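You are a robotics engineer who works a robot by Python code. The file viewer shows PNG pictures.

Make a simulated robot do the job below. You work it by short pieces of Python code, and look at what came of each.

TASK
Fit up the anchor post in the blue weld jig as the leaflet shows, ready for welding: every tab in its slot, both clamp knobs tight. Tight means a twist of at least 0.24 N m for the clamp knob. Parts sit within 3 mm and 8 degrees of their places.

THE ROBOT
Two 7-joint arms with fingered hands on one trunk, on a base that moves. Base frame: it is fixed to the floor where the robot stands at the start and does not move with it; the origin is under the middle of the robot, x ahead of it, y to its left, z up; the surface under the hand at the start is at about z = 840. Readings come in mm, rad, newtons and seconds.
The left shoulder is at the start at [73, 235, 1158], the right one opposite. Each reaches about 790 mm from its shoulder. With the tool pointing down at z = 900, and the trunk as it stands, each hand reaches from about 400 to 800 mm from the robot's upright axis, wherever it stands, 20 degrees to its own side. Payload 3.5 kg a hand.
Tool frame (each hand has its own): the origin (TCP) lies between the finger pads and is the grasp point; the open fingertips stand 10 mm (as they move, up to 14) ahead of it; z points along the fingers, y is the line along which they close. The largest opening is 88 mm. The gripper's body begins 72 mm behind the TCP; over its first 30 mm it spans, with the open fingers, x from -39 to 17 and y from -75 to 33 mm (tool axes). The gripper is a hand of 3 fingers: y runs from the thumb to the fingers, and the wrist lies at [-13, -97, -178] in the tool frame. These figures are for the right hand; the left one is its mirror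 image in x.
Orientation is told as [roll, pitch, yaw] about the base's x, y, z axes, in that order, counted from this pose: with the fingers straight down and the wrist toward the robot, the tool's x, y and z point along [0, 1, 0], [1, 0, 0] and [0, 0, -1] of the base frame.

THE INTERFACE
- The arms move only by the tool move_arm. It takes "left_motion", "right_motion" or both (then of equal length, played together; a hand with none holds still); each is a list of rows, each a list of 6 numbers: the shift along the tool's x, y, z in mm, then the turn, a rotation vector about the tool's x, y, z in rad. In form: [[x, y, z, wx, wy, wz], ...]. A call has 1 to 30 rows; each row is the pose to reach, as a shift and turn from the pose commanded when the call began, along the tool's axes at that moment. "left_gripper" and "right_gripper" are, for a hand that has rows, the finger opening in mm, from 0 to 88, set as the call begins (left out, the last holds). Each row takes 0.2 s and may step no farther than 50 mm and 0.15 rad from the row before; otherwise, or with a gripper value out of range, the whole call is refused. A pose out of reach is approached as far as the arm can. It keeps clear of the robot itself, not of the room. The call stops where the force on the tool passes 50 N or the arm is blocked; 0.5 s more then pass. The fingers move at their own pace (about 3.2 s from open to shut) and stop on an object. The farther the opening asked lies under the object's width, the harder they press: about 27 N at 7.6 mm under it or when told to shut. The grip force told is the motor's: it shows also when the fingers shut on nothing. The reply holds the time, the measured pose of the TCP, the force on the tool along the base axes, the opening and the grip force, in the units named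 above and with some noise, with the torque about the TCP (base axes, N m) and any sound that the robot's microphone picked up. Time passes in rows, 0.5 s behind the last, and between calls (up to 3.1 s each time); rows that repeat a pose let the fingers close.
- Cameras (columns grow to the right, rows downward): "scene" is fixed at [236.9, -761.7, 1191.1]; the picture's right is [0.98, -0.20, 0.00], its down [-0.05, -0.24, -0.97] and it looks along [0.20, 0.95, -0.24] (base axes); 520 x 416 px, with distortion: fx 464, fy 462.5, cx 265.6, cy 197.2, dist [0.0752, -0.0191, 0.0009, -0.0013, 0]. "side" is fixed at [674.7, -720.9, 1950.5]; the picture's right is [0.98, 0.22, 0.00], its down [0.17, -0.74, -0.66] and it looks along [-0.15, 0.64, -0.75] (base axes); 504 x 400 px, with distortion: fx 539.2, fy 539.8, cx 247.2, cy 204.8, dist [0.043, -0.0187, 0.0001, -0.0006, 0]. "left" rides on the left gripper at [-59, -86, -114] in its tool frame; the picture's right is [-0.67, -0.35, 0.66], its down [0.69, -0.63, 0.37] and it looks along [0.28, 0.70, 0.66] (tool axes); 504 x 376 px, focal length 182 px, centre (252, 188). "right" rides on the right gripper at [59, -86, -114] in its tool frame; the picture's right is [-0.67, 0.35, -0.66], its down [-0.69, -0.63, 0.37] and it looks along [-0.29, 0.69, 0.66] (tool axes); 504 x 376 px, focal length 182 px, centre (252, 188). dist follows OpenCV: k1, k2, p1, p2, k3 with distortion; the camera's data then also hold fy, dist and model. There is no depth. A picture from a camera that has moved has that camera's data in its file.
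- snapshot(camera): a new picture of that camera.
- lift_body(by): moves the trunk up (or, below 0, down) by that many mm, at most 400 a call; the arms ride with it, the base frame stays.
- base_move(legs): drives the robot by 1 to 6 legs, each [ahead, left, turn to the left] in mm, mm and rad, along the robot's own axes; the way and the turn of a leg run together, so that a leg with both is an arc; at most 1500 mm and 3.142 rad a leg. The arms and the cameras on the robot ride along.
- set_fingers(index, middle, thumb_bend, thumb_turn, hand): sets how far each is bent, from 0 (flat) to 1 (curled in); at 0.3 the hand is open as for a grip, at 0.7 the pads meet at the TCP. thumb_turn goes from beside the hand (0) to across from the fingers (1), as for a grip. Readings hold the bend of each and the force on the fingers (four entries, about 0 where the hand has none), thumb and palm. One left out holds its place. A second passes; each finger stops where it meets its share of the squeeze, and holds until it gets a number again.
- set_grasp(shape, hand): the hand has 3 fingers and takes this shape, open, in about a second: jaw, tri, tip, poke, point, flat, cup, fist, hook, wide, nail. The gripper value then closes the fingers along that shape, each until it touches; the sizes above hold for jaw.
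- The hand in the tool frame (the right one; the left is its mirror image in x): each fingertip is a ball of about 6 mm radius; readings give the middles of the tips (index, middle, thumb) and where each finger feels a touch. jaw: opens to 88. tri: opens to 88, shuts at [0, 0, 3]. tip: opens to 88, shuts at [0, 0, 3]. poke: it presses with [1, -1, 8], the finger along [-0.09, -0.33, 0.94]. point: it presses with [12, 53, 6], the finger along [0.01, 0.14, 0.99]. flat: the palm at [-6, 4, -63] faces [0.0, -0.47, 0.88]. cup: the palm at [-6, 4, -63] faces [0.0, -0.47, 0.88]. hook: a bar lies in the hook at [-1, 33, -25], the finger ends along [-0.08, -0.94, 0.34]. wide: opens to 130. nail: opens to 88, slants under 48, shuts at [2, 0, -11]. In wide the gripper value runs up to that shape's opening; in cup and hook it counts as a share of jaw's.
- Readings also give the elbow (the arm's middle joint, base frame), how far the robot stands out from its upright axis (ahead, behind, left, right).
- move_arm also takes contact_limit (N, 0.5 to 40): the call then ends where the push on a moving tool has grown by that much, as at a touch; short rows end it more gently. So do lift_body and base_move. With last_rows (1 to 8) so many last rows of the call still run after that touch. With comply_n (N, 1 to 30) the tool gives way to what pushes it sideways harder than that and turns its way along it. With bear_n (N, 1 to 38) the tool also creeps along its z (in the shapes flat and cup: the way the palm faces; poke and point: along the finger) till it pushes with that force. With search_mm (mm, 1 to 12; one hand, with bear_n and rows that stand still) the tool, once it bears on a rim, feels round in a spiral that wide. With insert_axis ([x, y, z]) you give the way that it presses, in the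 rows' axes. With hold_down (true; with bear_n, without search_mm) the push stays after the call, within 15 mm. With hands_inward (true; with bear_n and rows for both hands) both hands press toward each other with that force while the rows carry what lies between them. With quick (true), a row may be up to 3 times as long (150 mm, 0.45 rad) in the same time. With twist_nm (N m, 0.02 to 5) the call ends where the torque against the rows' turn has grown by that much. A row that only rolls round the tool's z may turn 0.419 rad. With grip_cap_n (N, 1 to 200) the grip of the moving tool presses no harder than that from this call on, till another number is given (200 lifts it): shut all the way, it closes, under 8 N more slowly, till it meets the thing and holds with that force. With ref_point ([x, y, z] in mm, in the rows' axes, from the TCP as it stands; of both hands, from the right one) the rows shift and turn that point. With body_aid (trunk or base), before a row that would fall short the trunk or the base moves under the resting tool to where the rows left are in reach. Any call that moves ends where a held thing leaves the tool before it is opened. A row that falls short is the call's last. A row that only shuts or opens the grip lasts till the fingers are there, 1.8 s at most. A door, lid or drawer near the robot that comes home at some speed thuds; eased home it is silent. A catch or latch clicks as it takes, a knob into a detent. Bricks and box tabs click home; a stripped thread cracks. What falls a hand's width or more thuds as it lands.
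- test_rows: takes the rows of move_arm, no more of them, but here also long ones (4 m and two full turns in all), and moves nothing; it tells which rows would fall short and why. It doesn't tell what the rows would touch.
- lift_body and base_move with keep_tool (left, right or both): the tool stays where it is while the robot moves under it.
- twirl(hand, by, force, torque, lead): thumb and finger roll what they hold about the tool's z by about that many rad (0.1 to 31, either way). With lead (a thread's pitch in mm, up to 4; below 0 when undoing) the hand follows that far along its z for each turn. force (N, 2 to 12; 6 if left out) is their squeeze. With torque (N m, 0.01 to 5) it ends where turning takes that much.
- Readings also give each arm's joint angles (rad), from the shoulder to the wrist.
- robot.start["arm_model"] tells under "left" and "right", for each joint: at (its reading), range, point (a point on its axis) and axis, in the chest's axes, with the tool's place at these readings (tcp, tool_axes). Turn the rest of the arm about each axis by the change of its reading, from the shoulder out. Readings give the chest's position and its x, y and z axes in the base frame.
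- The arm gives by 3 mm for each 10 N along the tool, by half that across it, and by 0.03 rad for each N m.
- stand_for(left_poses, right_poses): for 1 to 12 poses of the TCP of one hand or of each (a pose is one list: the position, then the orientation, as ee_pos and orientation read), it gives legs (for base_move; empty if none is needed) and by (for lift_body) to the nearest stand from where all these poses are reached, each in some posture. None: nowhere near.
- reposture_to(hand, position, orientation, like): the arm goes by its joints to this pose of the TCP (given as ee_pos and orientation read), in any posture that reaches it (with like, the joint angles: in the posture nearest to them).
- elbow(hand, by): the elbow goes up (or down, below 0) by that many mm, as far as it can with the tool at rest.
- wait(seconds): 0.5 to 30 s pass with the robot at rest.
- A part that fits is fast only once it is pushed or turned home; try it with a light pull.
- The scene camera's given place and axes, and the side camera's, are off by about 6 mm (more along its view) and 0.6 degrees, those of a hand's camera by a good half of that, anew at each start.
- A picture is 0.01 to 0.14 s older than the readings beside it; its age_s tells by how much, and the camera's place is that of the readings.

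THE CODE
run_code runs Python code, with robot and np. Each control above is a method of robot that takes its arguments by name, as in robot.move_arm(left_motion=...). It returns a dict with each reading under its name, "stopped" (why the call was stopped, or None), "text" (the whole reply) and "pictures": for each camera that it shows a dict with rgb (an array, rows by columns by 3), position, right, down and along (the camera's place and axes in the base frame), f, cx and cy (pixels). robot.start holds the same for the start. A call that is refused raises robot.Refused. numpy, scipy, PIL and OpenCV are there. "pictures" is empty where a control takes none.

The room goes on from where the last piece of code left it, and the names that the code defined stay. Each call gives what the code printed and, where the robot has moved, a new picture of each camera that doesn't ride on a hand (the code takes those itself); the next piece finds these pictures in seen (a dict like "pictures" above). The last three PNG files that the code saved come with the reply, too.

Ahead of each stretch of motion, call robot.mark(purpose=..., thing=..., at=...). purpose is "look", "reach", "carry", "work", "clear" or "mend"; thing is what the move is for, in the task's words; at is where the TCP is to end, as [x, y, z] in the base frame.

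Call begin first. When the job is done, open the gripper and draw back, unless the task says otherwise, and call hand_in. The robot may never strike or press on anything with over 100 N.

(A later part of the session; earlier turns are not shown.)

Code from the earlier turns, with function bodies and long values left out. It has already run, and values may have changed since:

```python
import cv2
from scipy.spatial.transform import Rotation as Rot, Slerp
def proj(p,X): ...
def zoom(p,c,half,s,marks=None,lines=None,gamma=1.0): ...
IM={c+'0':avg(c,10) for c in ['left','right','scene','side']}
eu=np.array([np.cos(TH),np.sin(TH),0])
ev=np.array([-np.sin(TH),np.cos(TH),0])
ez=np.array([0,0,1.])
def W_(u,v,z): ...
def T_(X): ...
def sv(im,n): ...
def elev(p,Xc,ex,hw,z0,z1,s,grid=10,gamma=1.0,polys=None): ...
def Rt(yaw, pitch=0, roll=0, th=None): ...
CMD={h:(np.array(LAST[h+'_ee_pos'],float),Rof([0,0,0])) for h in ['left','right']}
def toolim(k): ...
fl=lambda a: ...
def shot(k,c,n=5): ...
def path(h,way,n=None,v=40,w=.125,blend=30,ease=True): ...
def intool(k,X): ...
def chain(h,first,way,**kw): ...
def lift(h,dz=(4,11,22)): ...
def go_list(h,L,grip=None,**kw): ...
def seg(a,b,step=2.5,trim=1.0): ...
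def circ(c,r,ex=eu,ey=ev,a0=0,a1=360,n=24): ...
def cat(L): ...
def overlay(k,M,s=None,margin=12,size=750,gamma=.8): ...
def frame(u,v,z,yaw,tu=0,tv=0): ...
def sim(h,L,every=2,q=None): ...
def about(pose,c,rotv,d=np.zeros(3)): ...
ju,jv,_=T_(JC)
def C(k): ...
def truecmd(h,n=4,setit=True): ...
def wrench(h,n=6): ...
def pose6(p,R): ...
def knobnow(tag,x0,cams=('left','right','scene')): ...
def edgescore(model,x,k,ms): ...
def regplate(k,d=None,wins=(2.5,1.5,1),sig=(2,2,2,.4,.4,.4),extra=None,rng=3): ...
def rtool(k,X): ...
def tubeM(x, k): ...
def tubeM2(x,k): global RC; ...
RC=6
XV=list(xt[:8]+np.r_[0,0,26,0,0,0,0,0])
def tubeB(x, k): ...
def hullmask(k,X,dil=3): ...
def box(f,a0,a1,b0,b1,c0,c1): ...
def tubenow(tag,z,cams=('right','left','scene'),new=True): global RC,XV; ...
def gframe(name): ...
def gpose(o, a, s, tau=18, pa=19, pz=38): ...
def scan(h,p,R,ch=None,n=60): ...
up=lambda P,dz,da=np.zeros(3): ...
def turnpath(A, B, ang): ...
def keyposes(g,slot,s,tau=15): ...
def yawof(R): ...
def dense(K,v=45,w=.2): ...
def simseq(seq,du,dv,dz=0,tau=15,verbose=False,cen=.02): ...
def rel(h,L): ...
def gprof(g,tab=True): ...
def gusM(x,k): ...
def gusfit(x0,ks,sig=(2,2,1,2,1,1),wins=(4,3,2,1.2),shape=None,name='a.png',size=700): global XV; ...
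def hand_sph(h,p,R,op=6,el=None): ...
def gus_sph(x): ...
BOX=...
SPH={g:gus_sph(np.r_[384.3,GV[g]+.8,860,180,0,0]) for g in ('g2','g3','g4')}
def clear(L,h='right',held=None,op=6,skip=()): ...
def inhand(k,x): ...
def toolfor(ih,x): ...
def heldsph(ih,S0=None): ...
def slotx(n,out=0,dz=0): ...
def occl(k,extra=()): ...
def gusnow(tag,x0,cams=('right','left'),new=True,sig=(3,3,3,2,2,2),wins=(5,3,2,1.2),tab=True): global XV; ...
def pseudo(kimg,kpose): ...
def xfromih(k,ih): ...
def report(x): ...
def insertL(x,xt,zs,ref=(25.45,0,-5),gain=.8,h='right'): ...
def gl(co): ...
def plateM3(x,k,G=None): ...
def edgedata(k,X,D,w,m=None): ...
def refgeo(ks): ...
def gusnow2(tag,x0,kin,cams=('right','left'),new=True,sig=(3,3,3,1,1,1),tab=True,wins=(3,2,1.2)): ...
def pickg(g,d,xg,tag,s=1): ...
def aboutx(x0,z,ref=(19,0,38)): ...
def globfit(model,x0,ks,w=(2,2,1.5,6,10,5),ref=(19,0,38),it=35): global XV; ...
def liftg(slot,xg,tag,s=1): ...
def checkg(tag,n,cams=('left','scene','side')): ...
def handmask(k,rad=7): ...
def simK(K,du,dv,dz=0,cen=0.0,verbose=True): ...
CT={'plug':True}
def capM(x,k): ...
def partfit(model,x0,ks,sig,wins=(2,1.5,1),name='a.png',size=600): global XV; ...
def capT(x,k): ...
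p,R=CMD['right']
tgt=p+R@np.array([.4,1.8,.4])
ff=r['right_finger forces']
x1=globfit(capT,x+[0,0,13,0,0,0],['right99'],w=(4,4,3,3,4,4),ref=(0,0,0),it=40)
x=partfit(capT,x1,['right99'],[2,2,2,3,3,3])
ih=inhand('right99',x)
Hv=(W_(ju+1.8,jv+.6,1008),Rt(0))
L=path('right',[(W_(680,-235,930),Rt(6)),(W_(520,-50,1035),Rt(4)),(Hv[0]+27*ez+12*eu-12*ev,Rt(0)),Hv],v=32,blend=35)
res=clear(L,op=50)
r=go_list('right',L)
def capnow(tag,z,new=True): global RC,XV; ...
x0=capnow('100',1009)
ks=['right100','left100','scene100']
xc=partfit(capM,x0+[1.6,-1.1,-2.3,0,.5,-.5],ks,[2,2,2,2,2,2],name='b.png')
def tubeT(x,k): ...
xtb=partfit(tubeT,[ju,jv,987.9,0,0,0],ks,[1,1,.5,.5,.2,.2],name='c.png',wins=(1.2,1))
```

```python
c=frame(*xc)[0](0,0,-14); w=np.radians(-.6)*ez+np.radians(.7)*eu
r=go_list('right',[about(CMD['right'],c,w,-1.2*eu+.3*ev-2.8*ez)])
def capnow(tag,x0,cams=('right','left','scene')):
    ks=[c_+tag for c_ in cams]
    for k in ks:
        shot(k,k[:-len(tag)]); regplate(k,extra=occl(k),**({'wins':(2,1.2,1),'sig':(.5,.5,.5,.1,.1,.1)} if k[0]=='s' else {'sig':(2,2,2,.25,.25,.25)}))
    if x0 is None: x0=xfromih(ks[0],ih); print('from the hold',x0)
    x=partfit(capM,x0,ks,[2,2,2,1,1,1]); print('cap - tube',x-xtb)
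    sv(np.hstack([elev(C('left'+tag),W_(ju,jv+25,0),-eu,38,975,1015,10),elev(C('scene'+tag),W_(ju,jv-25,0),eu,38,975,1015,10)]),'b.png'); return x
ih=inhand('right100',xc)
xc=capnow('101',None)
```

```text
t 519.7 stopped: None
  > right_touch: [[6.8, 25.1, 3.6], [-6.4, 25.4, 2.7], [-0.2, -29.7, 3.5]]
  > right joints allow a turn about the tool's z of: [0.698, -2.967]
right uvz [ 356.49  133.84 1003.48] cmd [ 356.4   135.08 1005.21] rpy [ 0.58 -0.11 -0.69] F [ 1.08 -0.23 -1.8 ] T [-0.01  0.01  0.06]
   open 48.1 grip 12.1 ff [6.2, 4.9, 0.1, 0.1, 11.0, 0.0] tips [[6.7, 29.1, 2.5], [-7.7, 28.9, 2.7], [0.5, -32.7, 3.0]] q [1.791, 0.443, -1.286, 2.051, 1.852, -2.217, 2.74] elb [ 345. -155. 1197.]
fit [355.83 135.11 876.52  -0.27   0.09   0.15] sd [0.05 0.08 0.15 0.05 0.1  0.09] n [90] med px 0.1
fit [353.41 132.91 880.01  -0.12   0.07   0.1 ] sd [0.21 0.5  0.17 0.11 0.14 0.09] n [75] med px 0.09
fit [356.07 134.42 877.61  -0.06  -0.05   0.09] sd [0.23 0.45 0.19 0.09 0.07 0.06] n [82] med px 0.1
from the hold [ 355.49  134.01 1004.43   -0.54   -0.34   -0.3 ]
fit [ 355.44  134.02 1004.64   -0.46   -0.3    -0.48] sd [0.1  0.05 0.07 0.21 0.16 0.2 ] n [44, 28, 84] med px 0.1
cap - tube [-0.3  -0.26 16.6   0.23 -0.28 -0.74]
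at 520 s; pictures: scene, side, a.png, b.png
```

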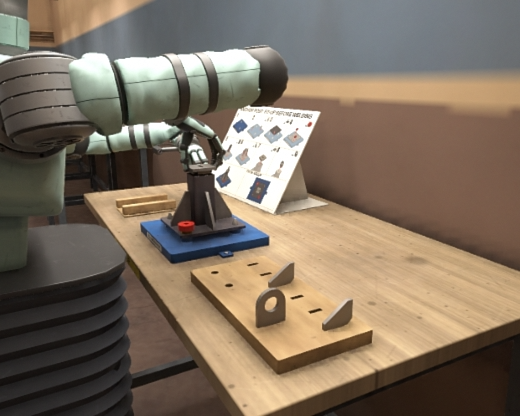

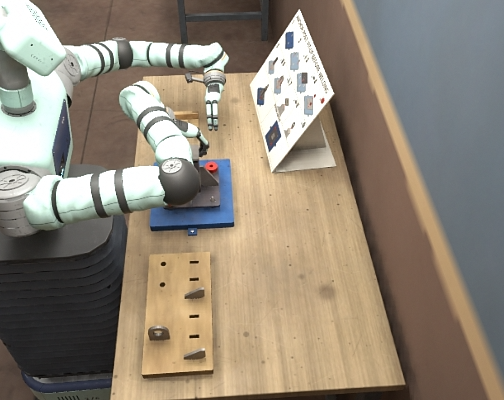

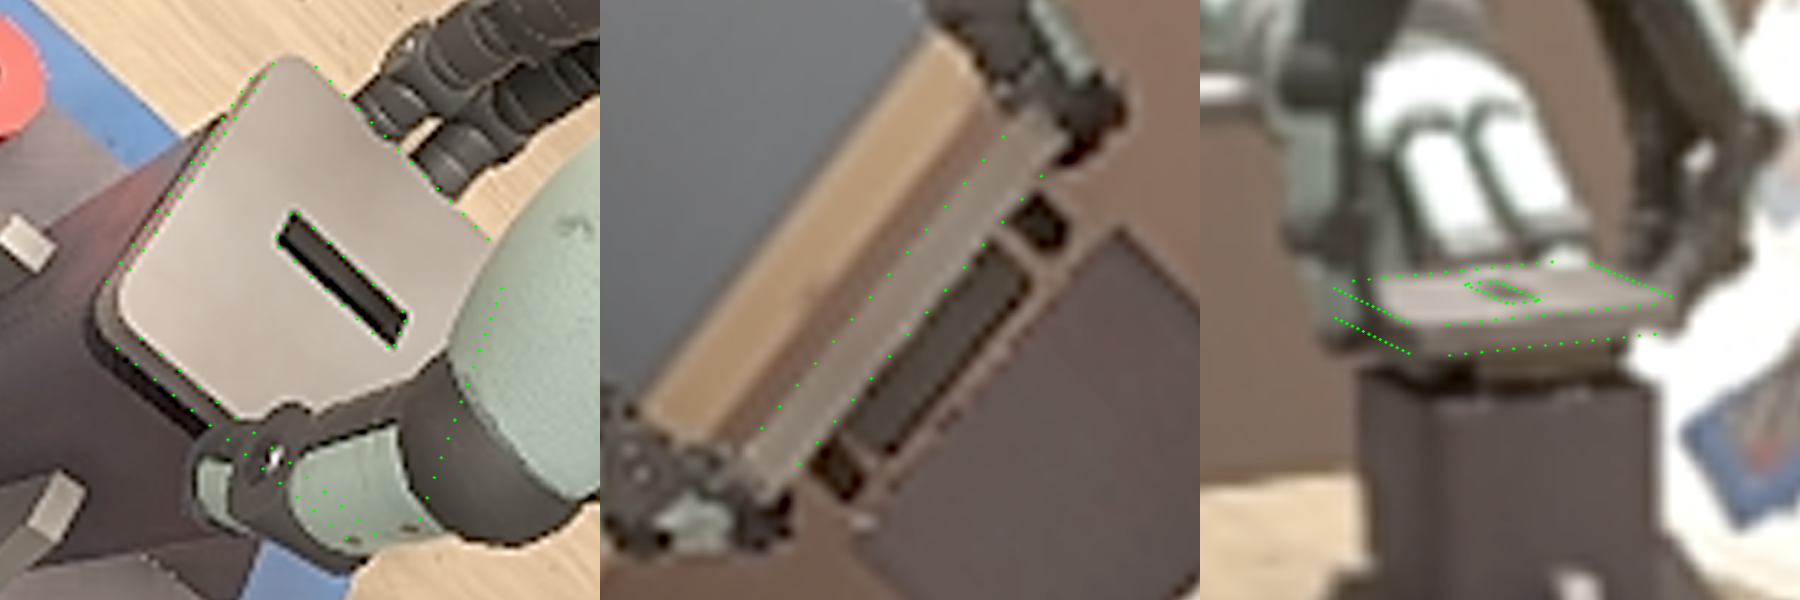

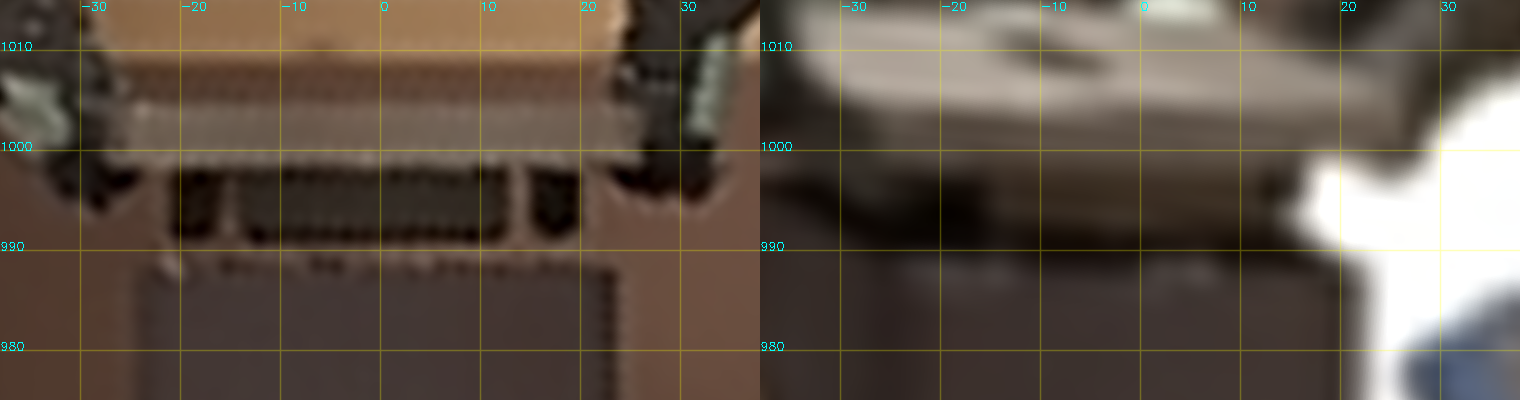

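```python
p,R=CMD['right']; d=.2*ev
r=go_list('right',[(p+d-z*ez,R) for z in (1.5,3,4.5,6,7.5,9,10.3,11.6,13,14)],contact_limit=4); print(T_(r['right_ee_pos']))
xc=capnow('102',None); truecmd('right')
```

```text
t 521.9 stopped: None
  > right_touch: [[7.1, 24.8, 2.8], [-7.1, 25.1, 3.6], [-0.2, -28.9, 3.4]]
  > right joints allow a turn about the tool's z of: [0.698, -2.967]
right uvz [357.76 134.79 992.69] cmd [356.4  135.28 991.21] rpy [ 0.44 -0.15 -0.73] F [ 1.34 -0.41  1.6 ] T [ 0.   -0.03  0.  ]
   open 47.9 grip 12.0 ff [6.4, 5.6, 0.0, 0.1, 10.9, 0.0] tips [[6.7, 29.1, 2.5], [-7.7, 28.9, 2.7], [0.5, -32.7, 3.0]] q [1.77, 0.429, -1.307, 2.049, 1.819, -2.208, 2.744] elb [ 345. -152. 1187.]
[357.35 134.19 993.1 ]
fit [357.63 134.76 877.06  -0.28  -0.03   0.06] sd [0.05 0.08 0.14 0.05 0.09 0.09] n [89] med px 0.09
fit [353.22 132.79 879.99  -0.13   0.07   0.08] sd [0.21 0.5  0.17 0.11 0.14 0.09] n [74] med px 0.09
fit [356.07 134.41 877.57  -0.05  -0.05   0.09] sd [0.23 0.45 0.19 0.09 0.07 0.06] n [82] med px 0.1
from the hold [355.16 135.04 993.1   -0.57  -0.35  -0.26]
fit [355.01 134.74 994.26  -0.28  -0.41  -0.25] sd [0.08 0.05 0.05 0.19 0.14 0.15] n [44, 89, 75] med px 0.1
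cap - tube [-0.73  0.47  6.22  0.41 -0.38 -0.5 ]
right true cmd [356.52 135.56 991.07] [ 0.71  0.02 -0.59] rms 0.13 | mine [356.4  135.28 991.21] [ 0.7  0.  -0.6]
at 522 s; pictures: scene, side, a.png, b.png
```

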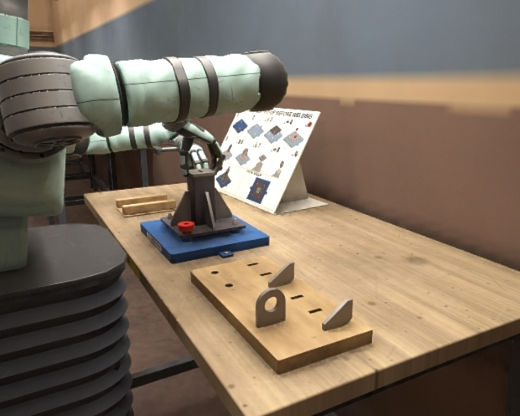

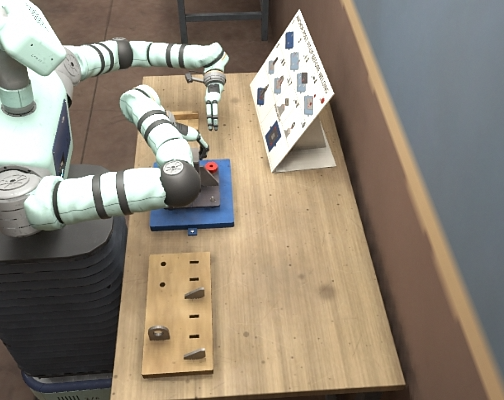

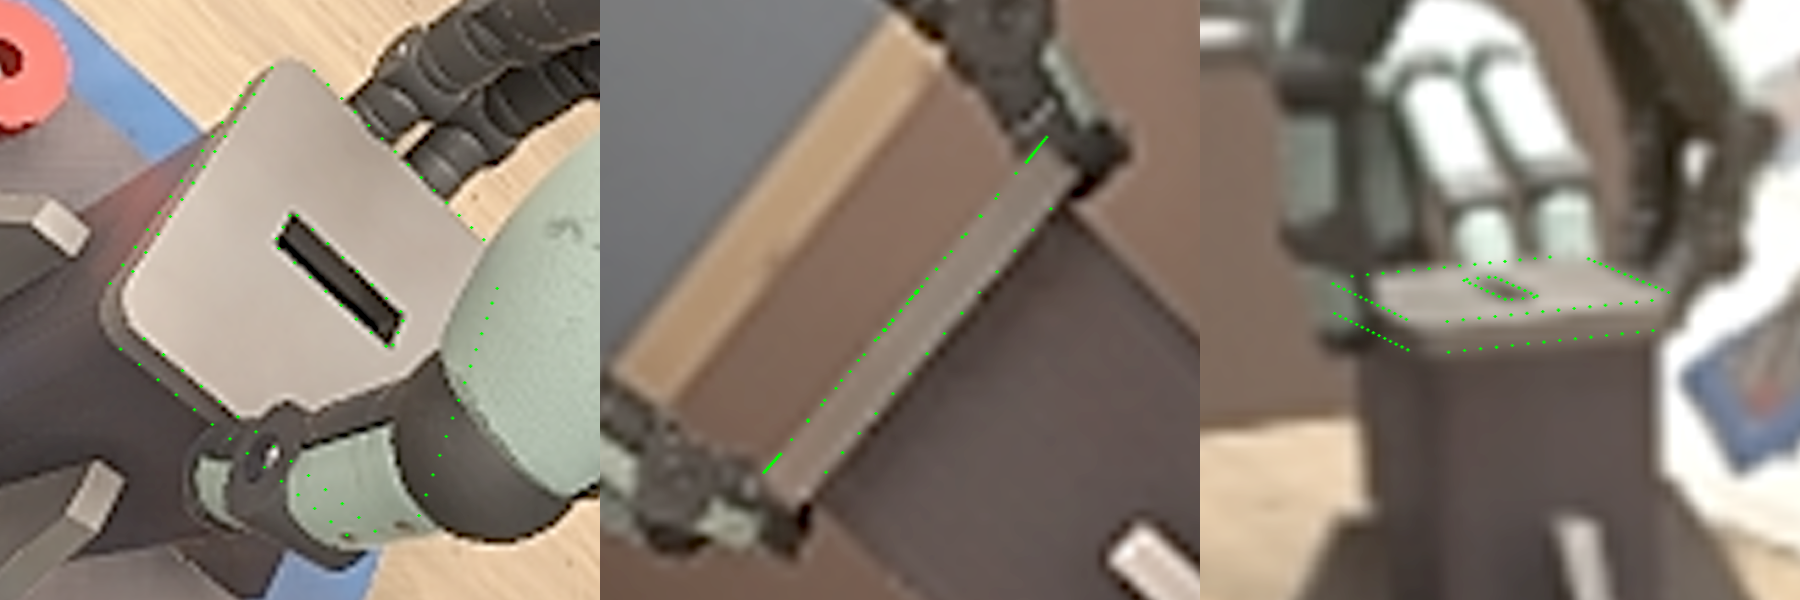

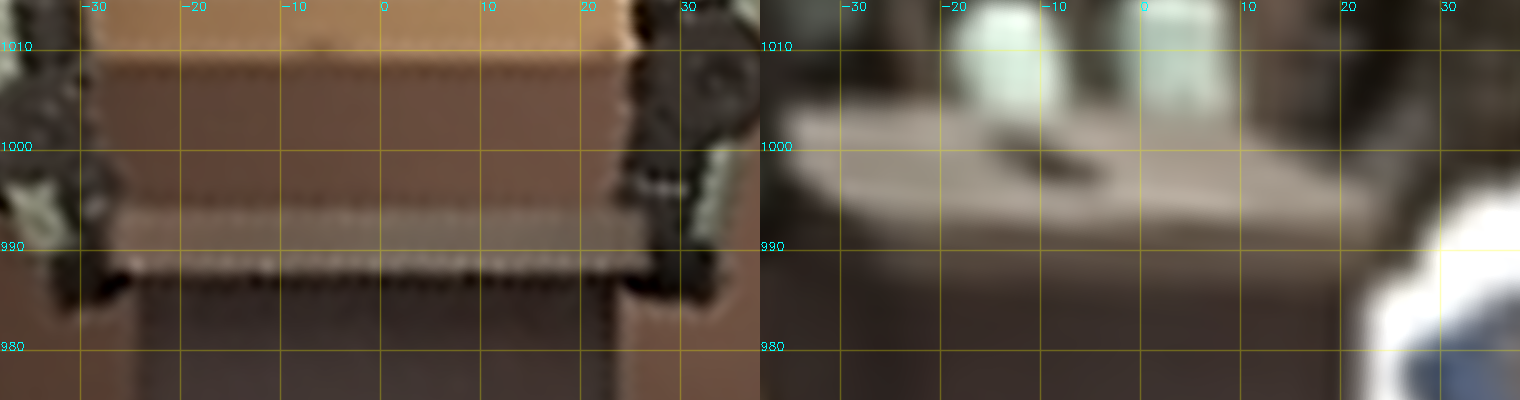

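```python
xcap=xc.copy(); BOX['tube']=(ju-27,ju+27,jv-27,jv+27,870,994)
sv(np.hstack([elev(C('scene96'),W_(284,-309.5,0),eu,32,850,925,9),elev(C('side96'),W_(284,-309.5,0),eu,32,850,925,9)]),'a.png')
p,R=CMD['right']
first=[(p+1.5*ez,R)]*2+[(p+6*ez,R),(p+18*ez,R),(p+32*ez,R)]
pre=(W_(284,-306.5,935),Rt(90))
L=chain('right',first,[(W_(362,110,1030),Rt(5)),(W_(390,-100,1000),Rt(45)),(pre[0]+20*ez+8*eu+12*ev,Rt(85)),pre])
clear(L[4:],op=66); sim('right',L,4)
print(robot.test_rows(right_motion=rel('right',L+[(W_(284,-306.5,876),Rt(90)),pre,(W_(390,-100,1000),Rt(45)),(W_(362,80,1050),Rt(10)),(W_(ju,jv,1040),Rt(0)),(W_(ju,jv,1008),Rt(0,-3))]))['text'])
```

```text
rows 16 margin 0.15 j2 1.35 q [-0.13  1.29  0.35  2.01  2.56 -1.85 -0.63] {('hand', 'tube'): (21, 0), ('hand', 'eye'): (31, 15)}
0 [ 1.75  0.43 -1.3   2.04  1.8  -2.2   2.73] 0.000 [ 347. -152. 1184.]
4 [ 1.82  0.45 -1.26  2.04  1.89 -2.21  2.72] 0.000 [ 344. -153. 1208.]
8 [ 1.4   0.81 -0.94  2.32  1.69 -2.06  2.01] 0.000 [ 316. -293. 1127.]
12 [ 0.74  1.2  -0.34  2.3   1.82 -1.55  0.72] 0.000 [ 182. -424. 1076.]
16 [ 0.02  1.34  0.26  2.14  2.39 -1.61 -0.32] 0.000 [  48. -464. 1079.]
19 [-0.13  1.29  0.35  2.01  2.56 -1.85 -0.63] 0.000 [  19. -462. 1069.]
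every row is in reach
right fingertips at the last pose, as now bent (base frame): [[327.0, 247.0, 1007.0], [331.0, 234.0, 1007.0], [270.0, 223.0, 1004.0]]
at 522 s; pictures: scene, side, a.png
```

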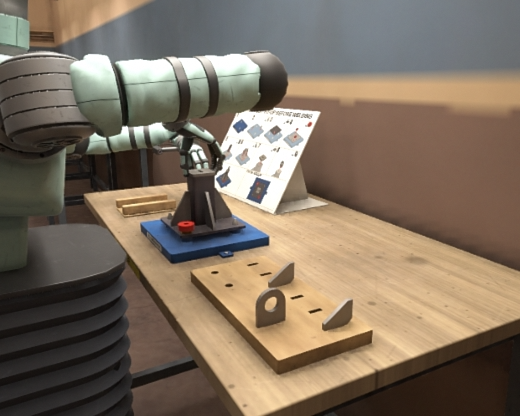

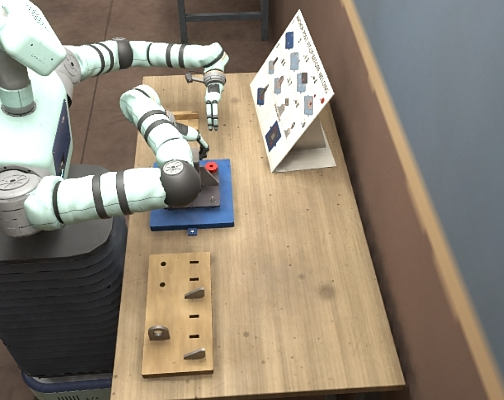

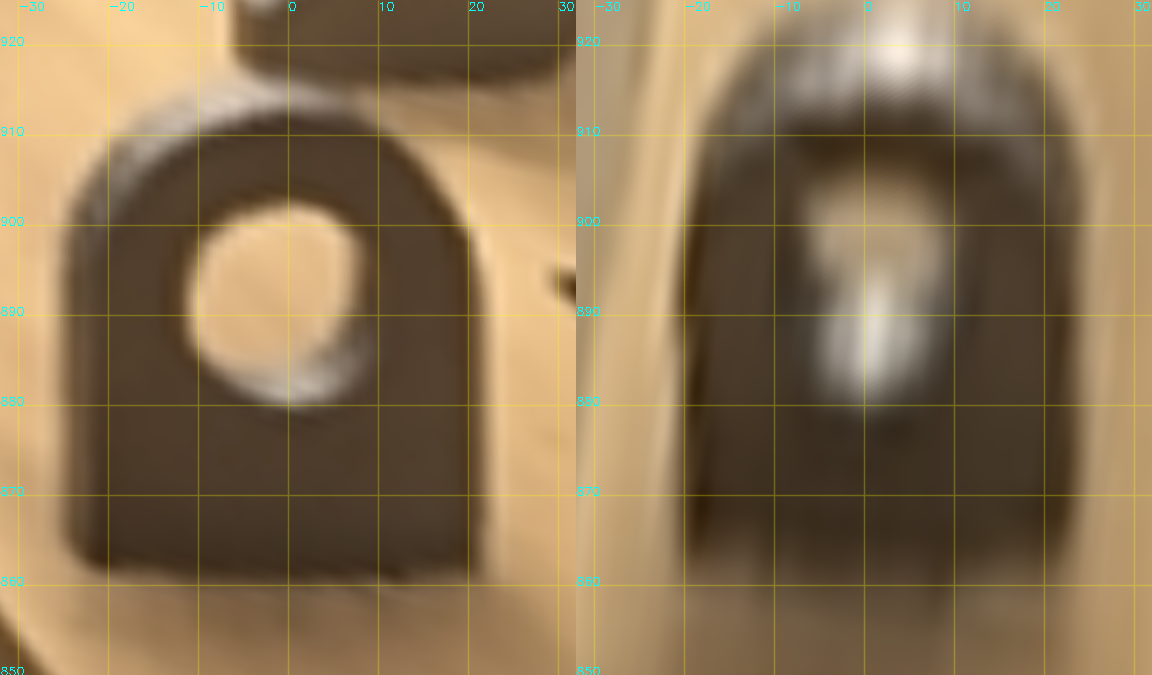

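```python
print(len(L))
for p,R in L: print(np.round(T_(p),1))
```

```text
20
[356.5 135.6 992.6]
[356.5 135.6 992.6]
[356.5 135.6 997.1]
[ 356.5  135.6 1009.1]
[ 356.5  135.6 1023.1]
[ 358.8  125.  1025.9]
[ 362.9  102.8 1028.6]
[ 367.8   66.4 1023.8]
[ 372.7   29.8 1018.5]
[ 377.6   -6.8 1013.3]
[ 382.5  -43.4 1008.1]
[ 387.   -80.  1002.8]
[ 381.5 -115.3  996.4]
[ 365.2 -149.3  988.6]
[ 348.1 -183.2  980.7]
[ 331.  -217.1  972.9]
[ 313.9 -251.   965.1]
[ 296.9 -284.8  957.1]
[ 287.7 -300.9  944.3]
[ 284.  -306.5  935. ]
at 522 s; pictures: none, as the robot has not moved
```

```python
print(list(SPH),list(BOX))
L0=L[:5]
robot.mark(purpose='clear',thing='cap',at=fl(L0[-1][0]))
r=go_list('right',L0,grip=66)
L1=L[5:]
robot.mark(purpose='reach',thing='eye',at=fl(L1[-1][0]))
r=go_list('right',L1,grip=25)
for c_ in('right','left','scene','side'): shot(c_+'103',c_)
sv(np.hstack([cv2.resize(IM['right103']['rgb'],None,fx=2,fy=2,interpolation=cv2.INTER_CUBIC)]),'a.png')
sv(np.hstack([cv2.resize(IM['left103']['rgb'],None,fx=2,fy=2,interpolation=cv2.INTER_CUBIC)]),'b.png')
```

```text
['L', 'N', 'F', 'R'] ['tube', 'plate', 'kNR', 'kFL', 'rack', 'eye', 's1', 's2', 'table']
t 523.2 stopped: None
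  > right joints allow a turn about the tool's z of: [0.698, -2.793]
right uvz [ 355.77  136.07 1023.47] cmd [ 356.52  135.56 1023.07] rpy [ 0.55 -0.08 -0.7 ] F [ 0.29 -0.4  -0.5 ] T [-0.01 -0.01  0.  ]
   open 66.6 grip 0.0 ff [0.0, 0.1, 0.1, 0.0, 0.0, 0.0] tips [[6.3, 39.4, 2.9], [-8.7, 38.8, 2.7], [0.3, -40.6, 2.1]] q [1.826, 0.452, -1.26, 2.042, 1.904, -2.224, 2.733] elb [ 343. -153. 1212.]
t 527.2 stopped: None
  > right joints allow a turn about the tool's z of: [1.396, -0.698]
right uvz [ 285.79 -307.78  935.59] cmd [ 284.  -306.5  935. ] rpy [ 0.33  0.05 89.87] F [-0.92 -0.97  0.2 ] T [-0.01  0.03 -0.01]
   open 26.4 grip 0.1 ff [0.0, 0.0, 0.0, 0.1, 0.0, 0.0] tips [[6.6, 18.4, 2.6], [-7.9, 18.8, 3.3], [0.0, -19.0, 2.3]] q [-0.068, 1.204, 0.375, 2.018, 2.581, -1.998, -0.506] elb [  22. -458. 1040.]
at 527 s; pictures: scene, side, a.png, b.png
```

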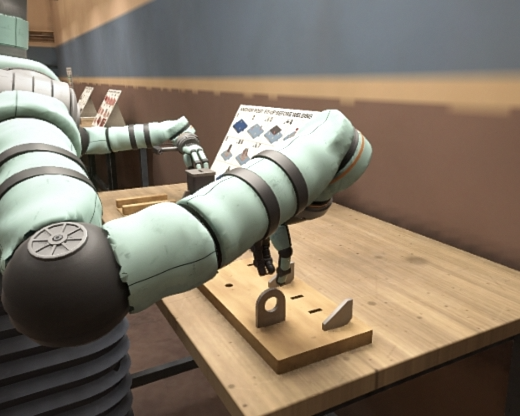

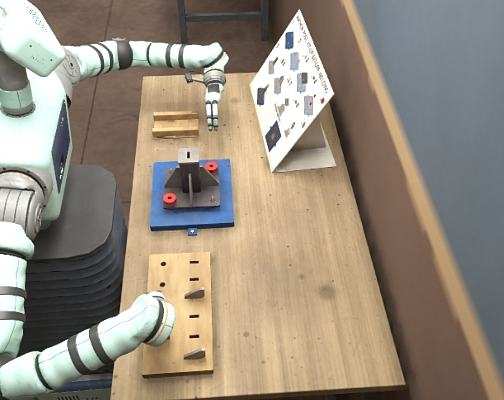

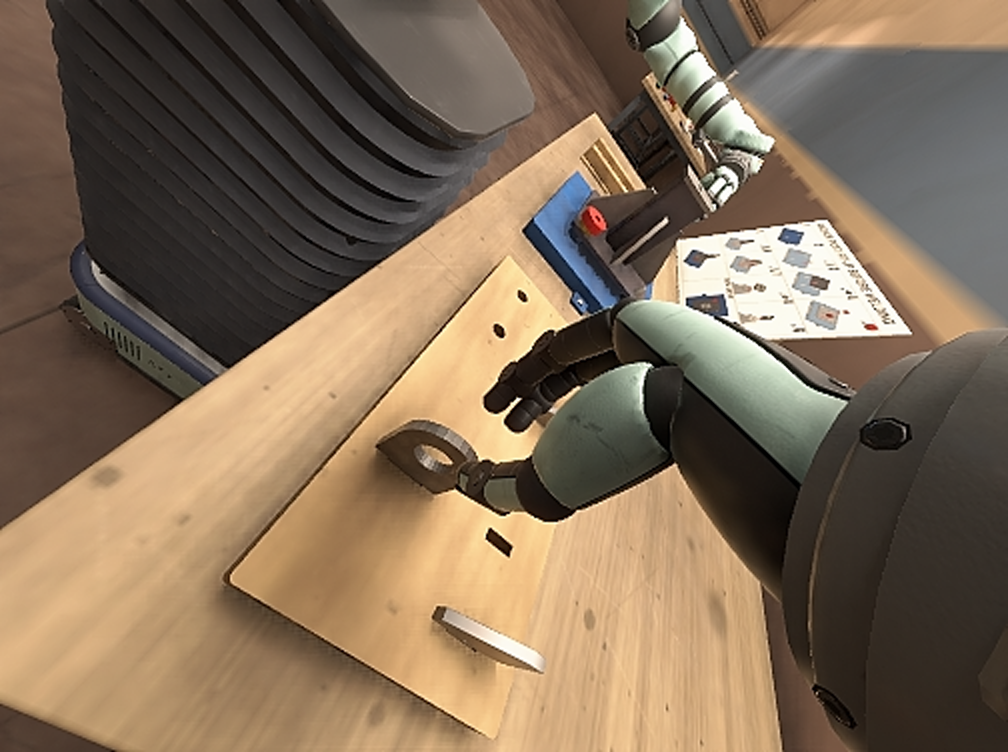

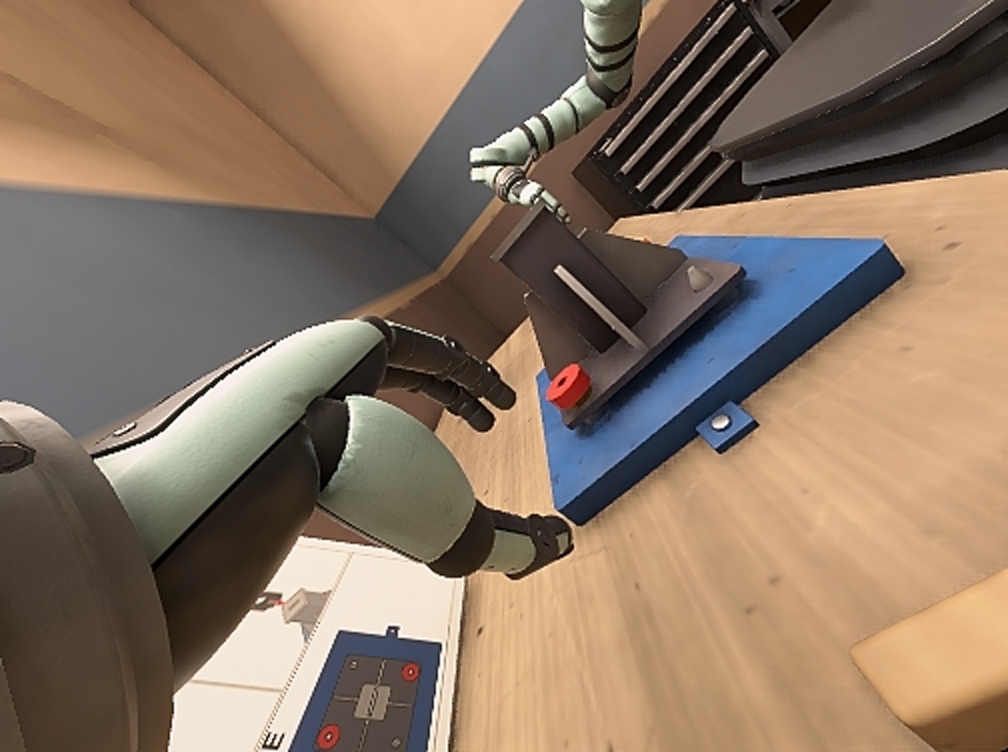

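```python
ES=[22,31.4,11,3,12,5.3]; ET={'tab':False}
def eyeM(x,k):
    f,R=frame(*x[:6]); f0,Rv=frame(*XV[:6]); c=(C(k)['position']-f0(0,0))@Rv
    w,h,rh,t,tw,td=x[6:] if len(x)>6 else ES; w0,h0,rh0,t0,tw0,td0=ES; s=np.sign(c[1]); L_=[]
    ex_,ez_=R[:,0],R[:,2]
    face=abs(c[1])>t0
    E=[((-w,0),(-w,h),(-1,0),(-w0,0),8),((w,0),(w,h),(1,0),(w0,0),8)]
    if ET['tab']: E+=[((-w,0),(-tw,0),(0,-1),(0,0),3),((w,0),(tw,0),(0,-1),(0,0),3),((-tw,-td),(tw,-td),(0,-1),(0,-td0),7),((-tw,0),(-tw,-td),(-1,0),(-tw0,0),2),((tw,0),(tw,-td),(1,0),(tw0,0),2)]
    else: E+=[((-w,0),(w,0),(0,-1),(0,0),12)]
    for a,b,n,p0,m in E:
        side=np.dot(n,c[[0,2]]-p0)>0
        if face or side: L_.append(seg(f(a[0],s*t,a[1]),f(b[0],s*t,b[1]),m,1.8))
        if side: L_.append(seg(f(a[0],-s*t,a[1]),f(b[0],-s*t,b[1]),m,1.8))
    for a in np.radians(np.arange(5,180,10)):
        n=np.array([np.cos(a),np.sin(a)]); side=n@(c[[0,2]]-(np.array([0,h0])+w0*n))>0; tg=(-n[1]*ex_+n[0]*ez_)[None]
        if face or side: L_.append((f(w*n[0],s*t,h+w*n[1])[None],tg))
        if side: L_.append((f(w*n[0],-s*t,h+w*n[1])[None],tg))
    if abs(c[1])>30: L_.append(circ(f(0,s*t,h),rh,ex_,ez_,n=20))
    return cat(L_)
xe0=np.r_[284,-306.5,859.6,0,0,0]
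XV=list(xe0)
sv(np.hstack([overlay(k,eyeM(xe0,k),size=700,gamma=.7) for k in('right103','scene103')]),'b.png')
sv(np.hstack([zoom(IM[k],proj(C(k),W_(284,-306.5,886)[None])[0],35,10,gamma=.7)[0] for k in('right103','scene103')]),'c.png')
xs=partfit(eyeM,np.r_[xe0,ES],['scene103'],[3,.5,2,.3,.3,.3,2,2,2,1.5,.1,.1],wins=(3,2,1.5,1),name=None); print('scene',xs)
xg=globfit(eyeM,xe0,['right103'],w=(4,4,.5,1,.5,.5),ref=(0,0,25)); print(xg)
xr=partfit(eyeM,np.r_[xg,ES],['right103'],[3,3,.5,.5,.3,.3,1,1,1,1.5,.1,.1],wins=(2,1.5,1)); print('right',xr)
```

```text
fit [ 283.83 -306.53  858.7    -0.16   -0.15   -0.21   23.2    30.53    9.67    0.19   12.      5.3 ] sd [0.32 0.49 0.4  0.28 0.28 0.26 0.13 0.31 0.18 0.21 0.1  0.1 ] n [69] med px 0.14
scene [ 283.83 -306.53  858.7    -0.16   -0.15   -0.21   23.2    30.53    9.67    0.19   12.      5.3 ]
[ 283.43 -304.43  859.26   -0.04    0.42    0.04]
fit [ 283.07 -304.66  859.26   -0.08    0.28    0.08   21.71   31.88   10.92    3.05   12.      5.3 ] sd [0.21 0.29 0.5  0.38 0.25 0.24 0.15 0.42 0.16 0.09 0.1  0.1 ] n [65] med px 0.09
right [ 283.07 -304.66  859.26   -0.08    0.28    0.08   21.71   31.88   10.92    3.05   12.      5.3 ]
at 527 s; pictures: b.png, c.png, a.png
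```

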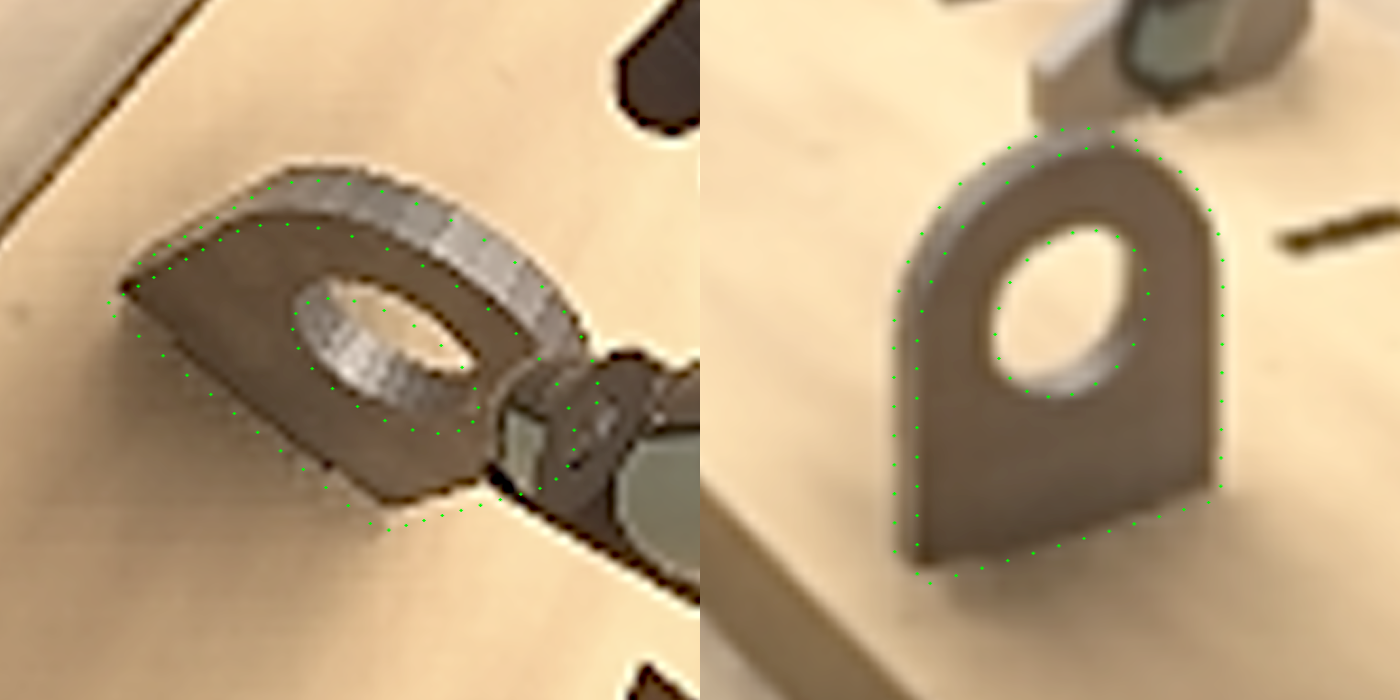

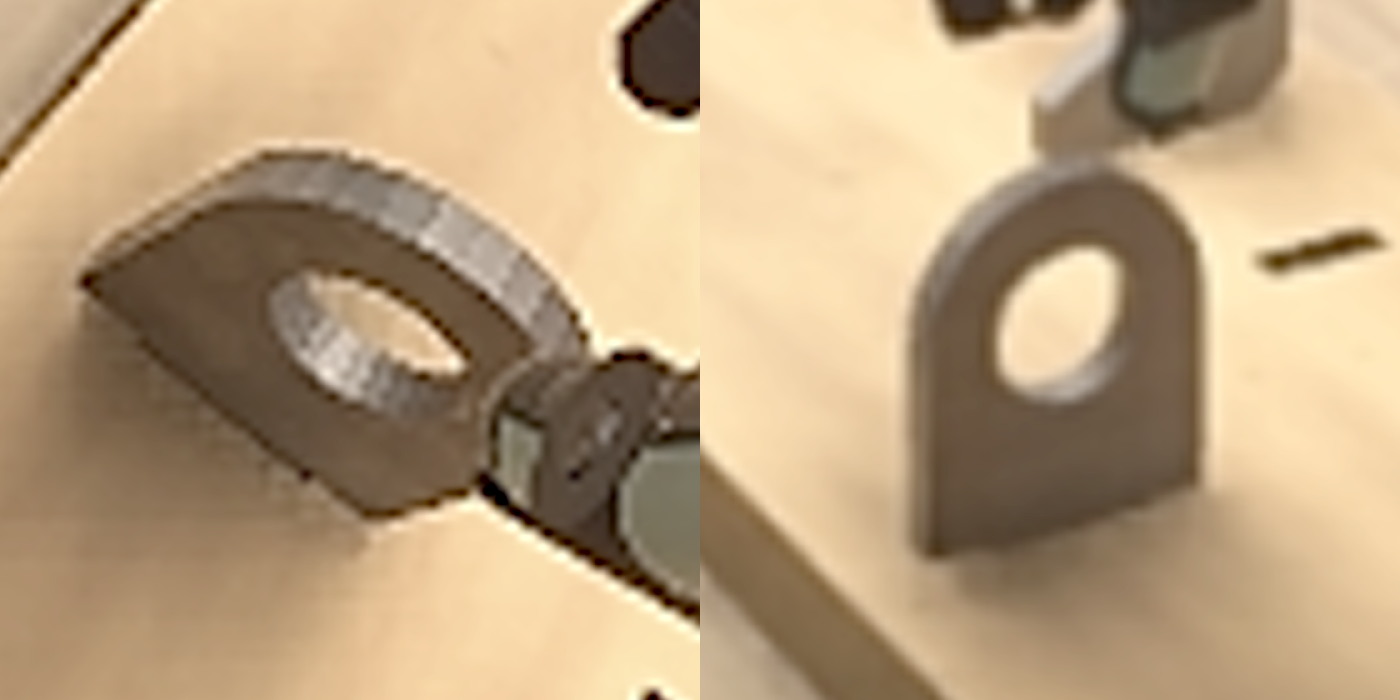

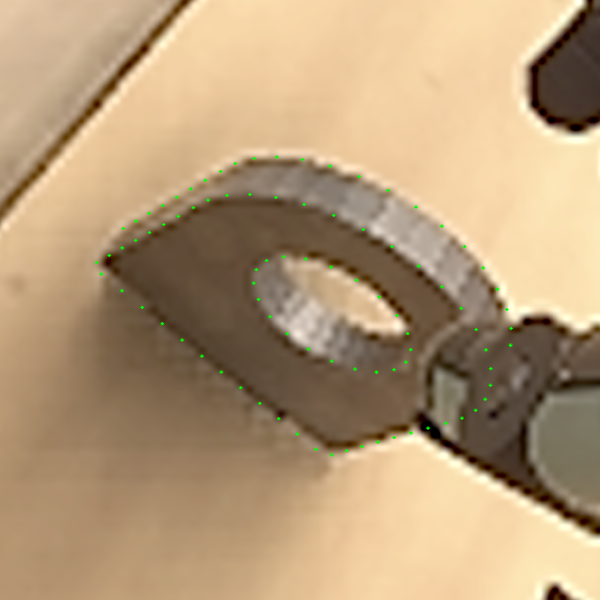

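```python
ES=[22,32,11,3,12,5.3]
xr=partfit(eyeM,xr[:6],['right103'],[3,3,1,.5,.3,.3],wins=(1.5,1),name=None)
f,_=frame(*xr); g=f(0,0,13)
it=intool('right103',g); print('in tool',it, 'toolim',T_(toolim('right103')[0]))
Rg=Rt(90)
pT=g-Rg@np.array([.5,-.5,2.3]); print('target by cam',T_(pT))
d=toolim('right103')[0]-CMD['right'][0]; print('landing offset',T_(d))
pT=pT-.5*d*np.array([1,1,0])
c0=CMD['right'][0]; 
Ld=[]
for fr,z in zip((.35,.8,1,1,1,1,1),(4,13,26,40,51,57,None)):
    p=c0+(pT-c0)*fr; p[2]=pT[2] if z is None else c0[2]-z
    Ld.append((p,Rg))
print([T_(p).round(1) for p,_ in Ld])
assert 872<pT[2]<878
robot.mark(purpose='reach',thing='eye',at=fl(pT))
r=go_list('right',Ld)
for c_ in('right','scene'): shot(c_+'104',c_)
xg=globfit(eyeM,xr,['right104'],w=(3,3,2,1,.5,.5),ref=(0,0,25))
x4=partfit(eyeM,xg,['right104'],[3,3,2,.5,.3,.3],wins=(2,1.5,1),size=900)
print('in tool',intool('right104',frame(*x4)[0](0,0,13)))
sv(zoom(IM['scene104'],proj(C('scene104'),W_(284,-306.5,886)[None])[0],45,9,gamma=.7)[0],'b.png')
```

```text
fit [ 283.38 -304.34  858.43    0.28    0.2     0.1 ] sd [0.21 0.34 0.68 0.33 0.18 0.24] n [64] med px 0.07
in tool [ 2.02  3.45 64.17] toolim [ 285.79 -307.78  935.59]
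target by cam [ 283.91 -303.88  873.73]
landing offset [ 1.79 -1.28  0.59]
[array([ 283.7, -305.4,  931. ]), array([ 283.2, -303.9,  922. ]), array([ 283. , -303.2,  909. ]), array([ 283. , -303.2,  895. ]), array([ 283. , -303.2,  884. ]), array([ 283. , -303.2,  878. ]), array([ 283. , -303.2,  873.7])]
t 528.9 stopped: None
  > right joints allow a turn about the tool's z of: [1.571, -3.316]
right uvz [ 283.21 -303.11  872.21] cmd [ 283.01 -303.24  873.73] rpy [ 0.41  0.06 89.98] F [-0.1   0.03 -0.2 ] T [-0.02  0.02 -0.04]
   open 26.4 grip 0.1 ff [0.1, 0.1, 0.0, 0.0, 0.1, 0.0] tips [[6.6, 18.4, 2.6], [-7.9, 18.8, 3.3], [0.0, -19.0, 2.3]] q [-0.068, 1.042, 0.284, 1.99, 2.403, -2.004, -0.583] elb [  15. -434.  996.]
fit [ 283.35 -303.01  857.37    0.81    0.77    0.08] sd [0.4  0.92 1.34 0.46 0.28 0.24] n [25] med px 0.1
in tool [-0.17 -0.07  1.83]
at 529 s; pictures: scene, side, a.png, b.png
```

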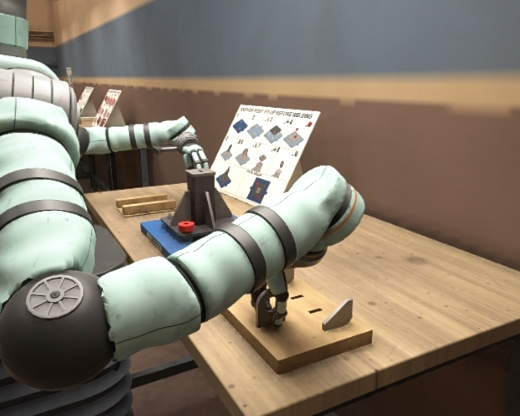

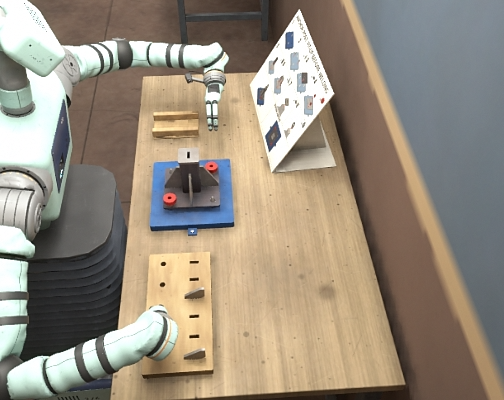

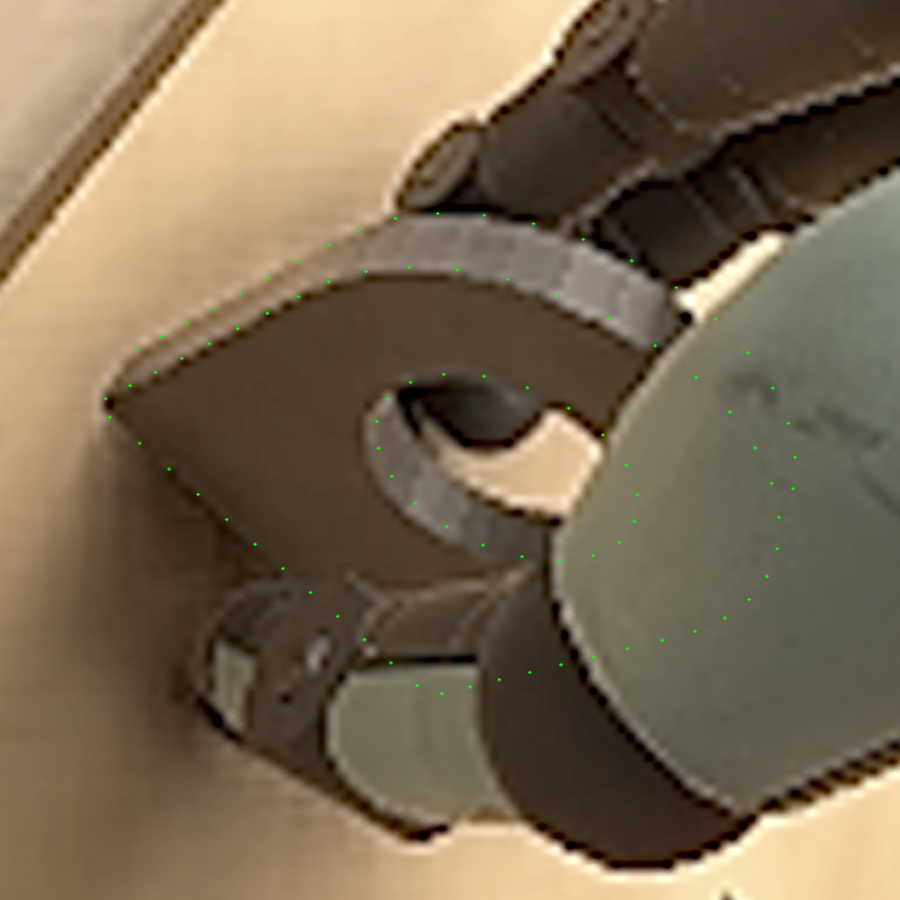

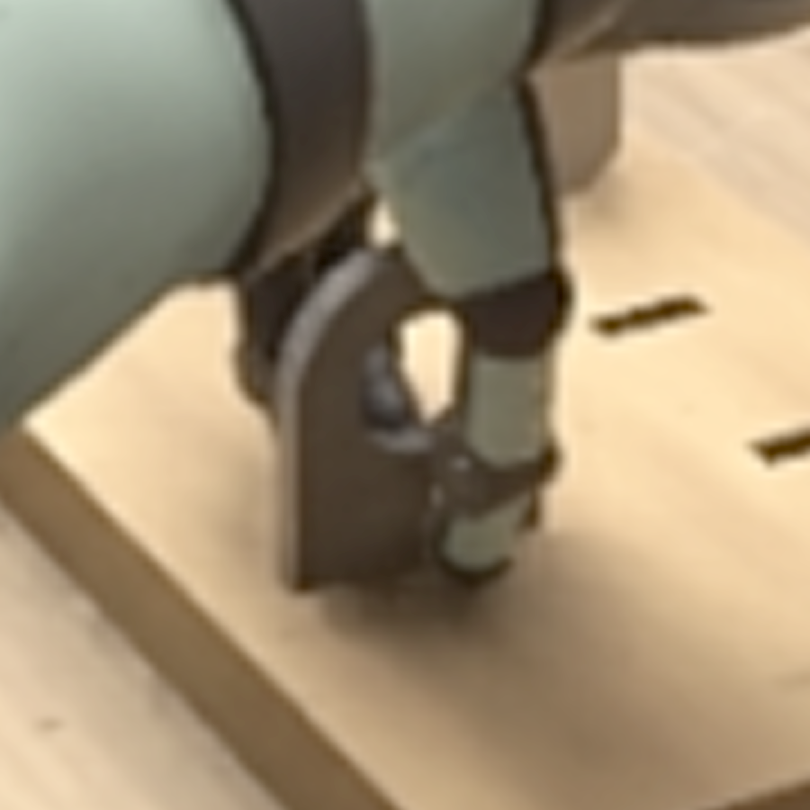

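```python
r=go_list('right',[CMD['right']]*2,grip=0,grip_cap_n=11)
print({k:r[k] for k in r if 'touch' in k})
for c_ in('right','scene'): shot(c_+'105',c_)
x5=partfit(eyeM,x4,['right105'],[1,1,1,2,3,1],wins=(2,1.5,1),size=900)
print('in tool',intool('right105',frame(*x5)[0](0,0,13)))
sv(zoom(IM['scene105'],proj(C('scene105'),W_(284,-306.5,886)[None])[0],45,9,gamma=.7)[0],'b.png')
```

```text
t 531.0 stopped: None
  > left_mean force: [-0.29, 0.02, -0.16]
  > right_mean force: [-0.01, 0.06, 0.08]
  > right_touch: [[6.6, 1.5, 3.3], [-7.4, 2.3, 2.4], [0.6, -4.1, 2.3]]
  > right joints allow a turn about the tool's z of: [1.571, -3.316]
right uvz [ 283.04 -303.14  872.26] cmd [ 283.01 -303.24  873.73] rpy [ 0.4   0.1  89.98] F [ 0.29  0.96 -0.7 ] T [ 0.03 -0.01  0.04]
   open 3.5 grip 10.8 ff [5.3, 4.4, 0.0, 0.0, 9.5, 0.0] tips [[6.8, 3.8, 2.6], [-8.4, 6.7, 3.2], [-0.5, -7.6, 2.2]] q [-0.068, 1.042, 0.284, 1.991, 2.403, -2.004, -0.583] elb [  15. -434.  996.]
{'right_touch': [[6.6, 1.5, 3.3], [-7.4, 2.3, 2.4], [0.6, -4.1, 2.3]]}
fit [ 283.67 -302.82  857.61    0.92   -2.42   -0.93] sd [0.27 0.59 0.81 0.89 0.78 0.51] n [24] med px 0.06
in tool [-0.43  0.87  1.65]
at 531 s; pictures: scene, side, a.png, b.png
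```

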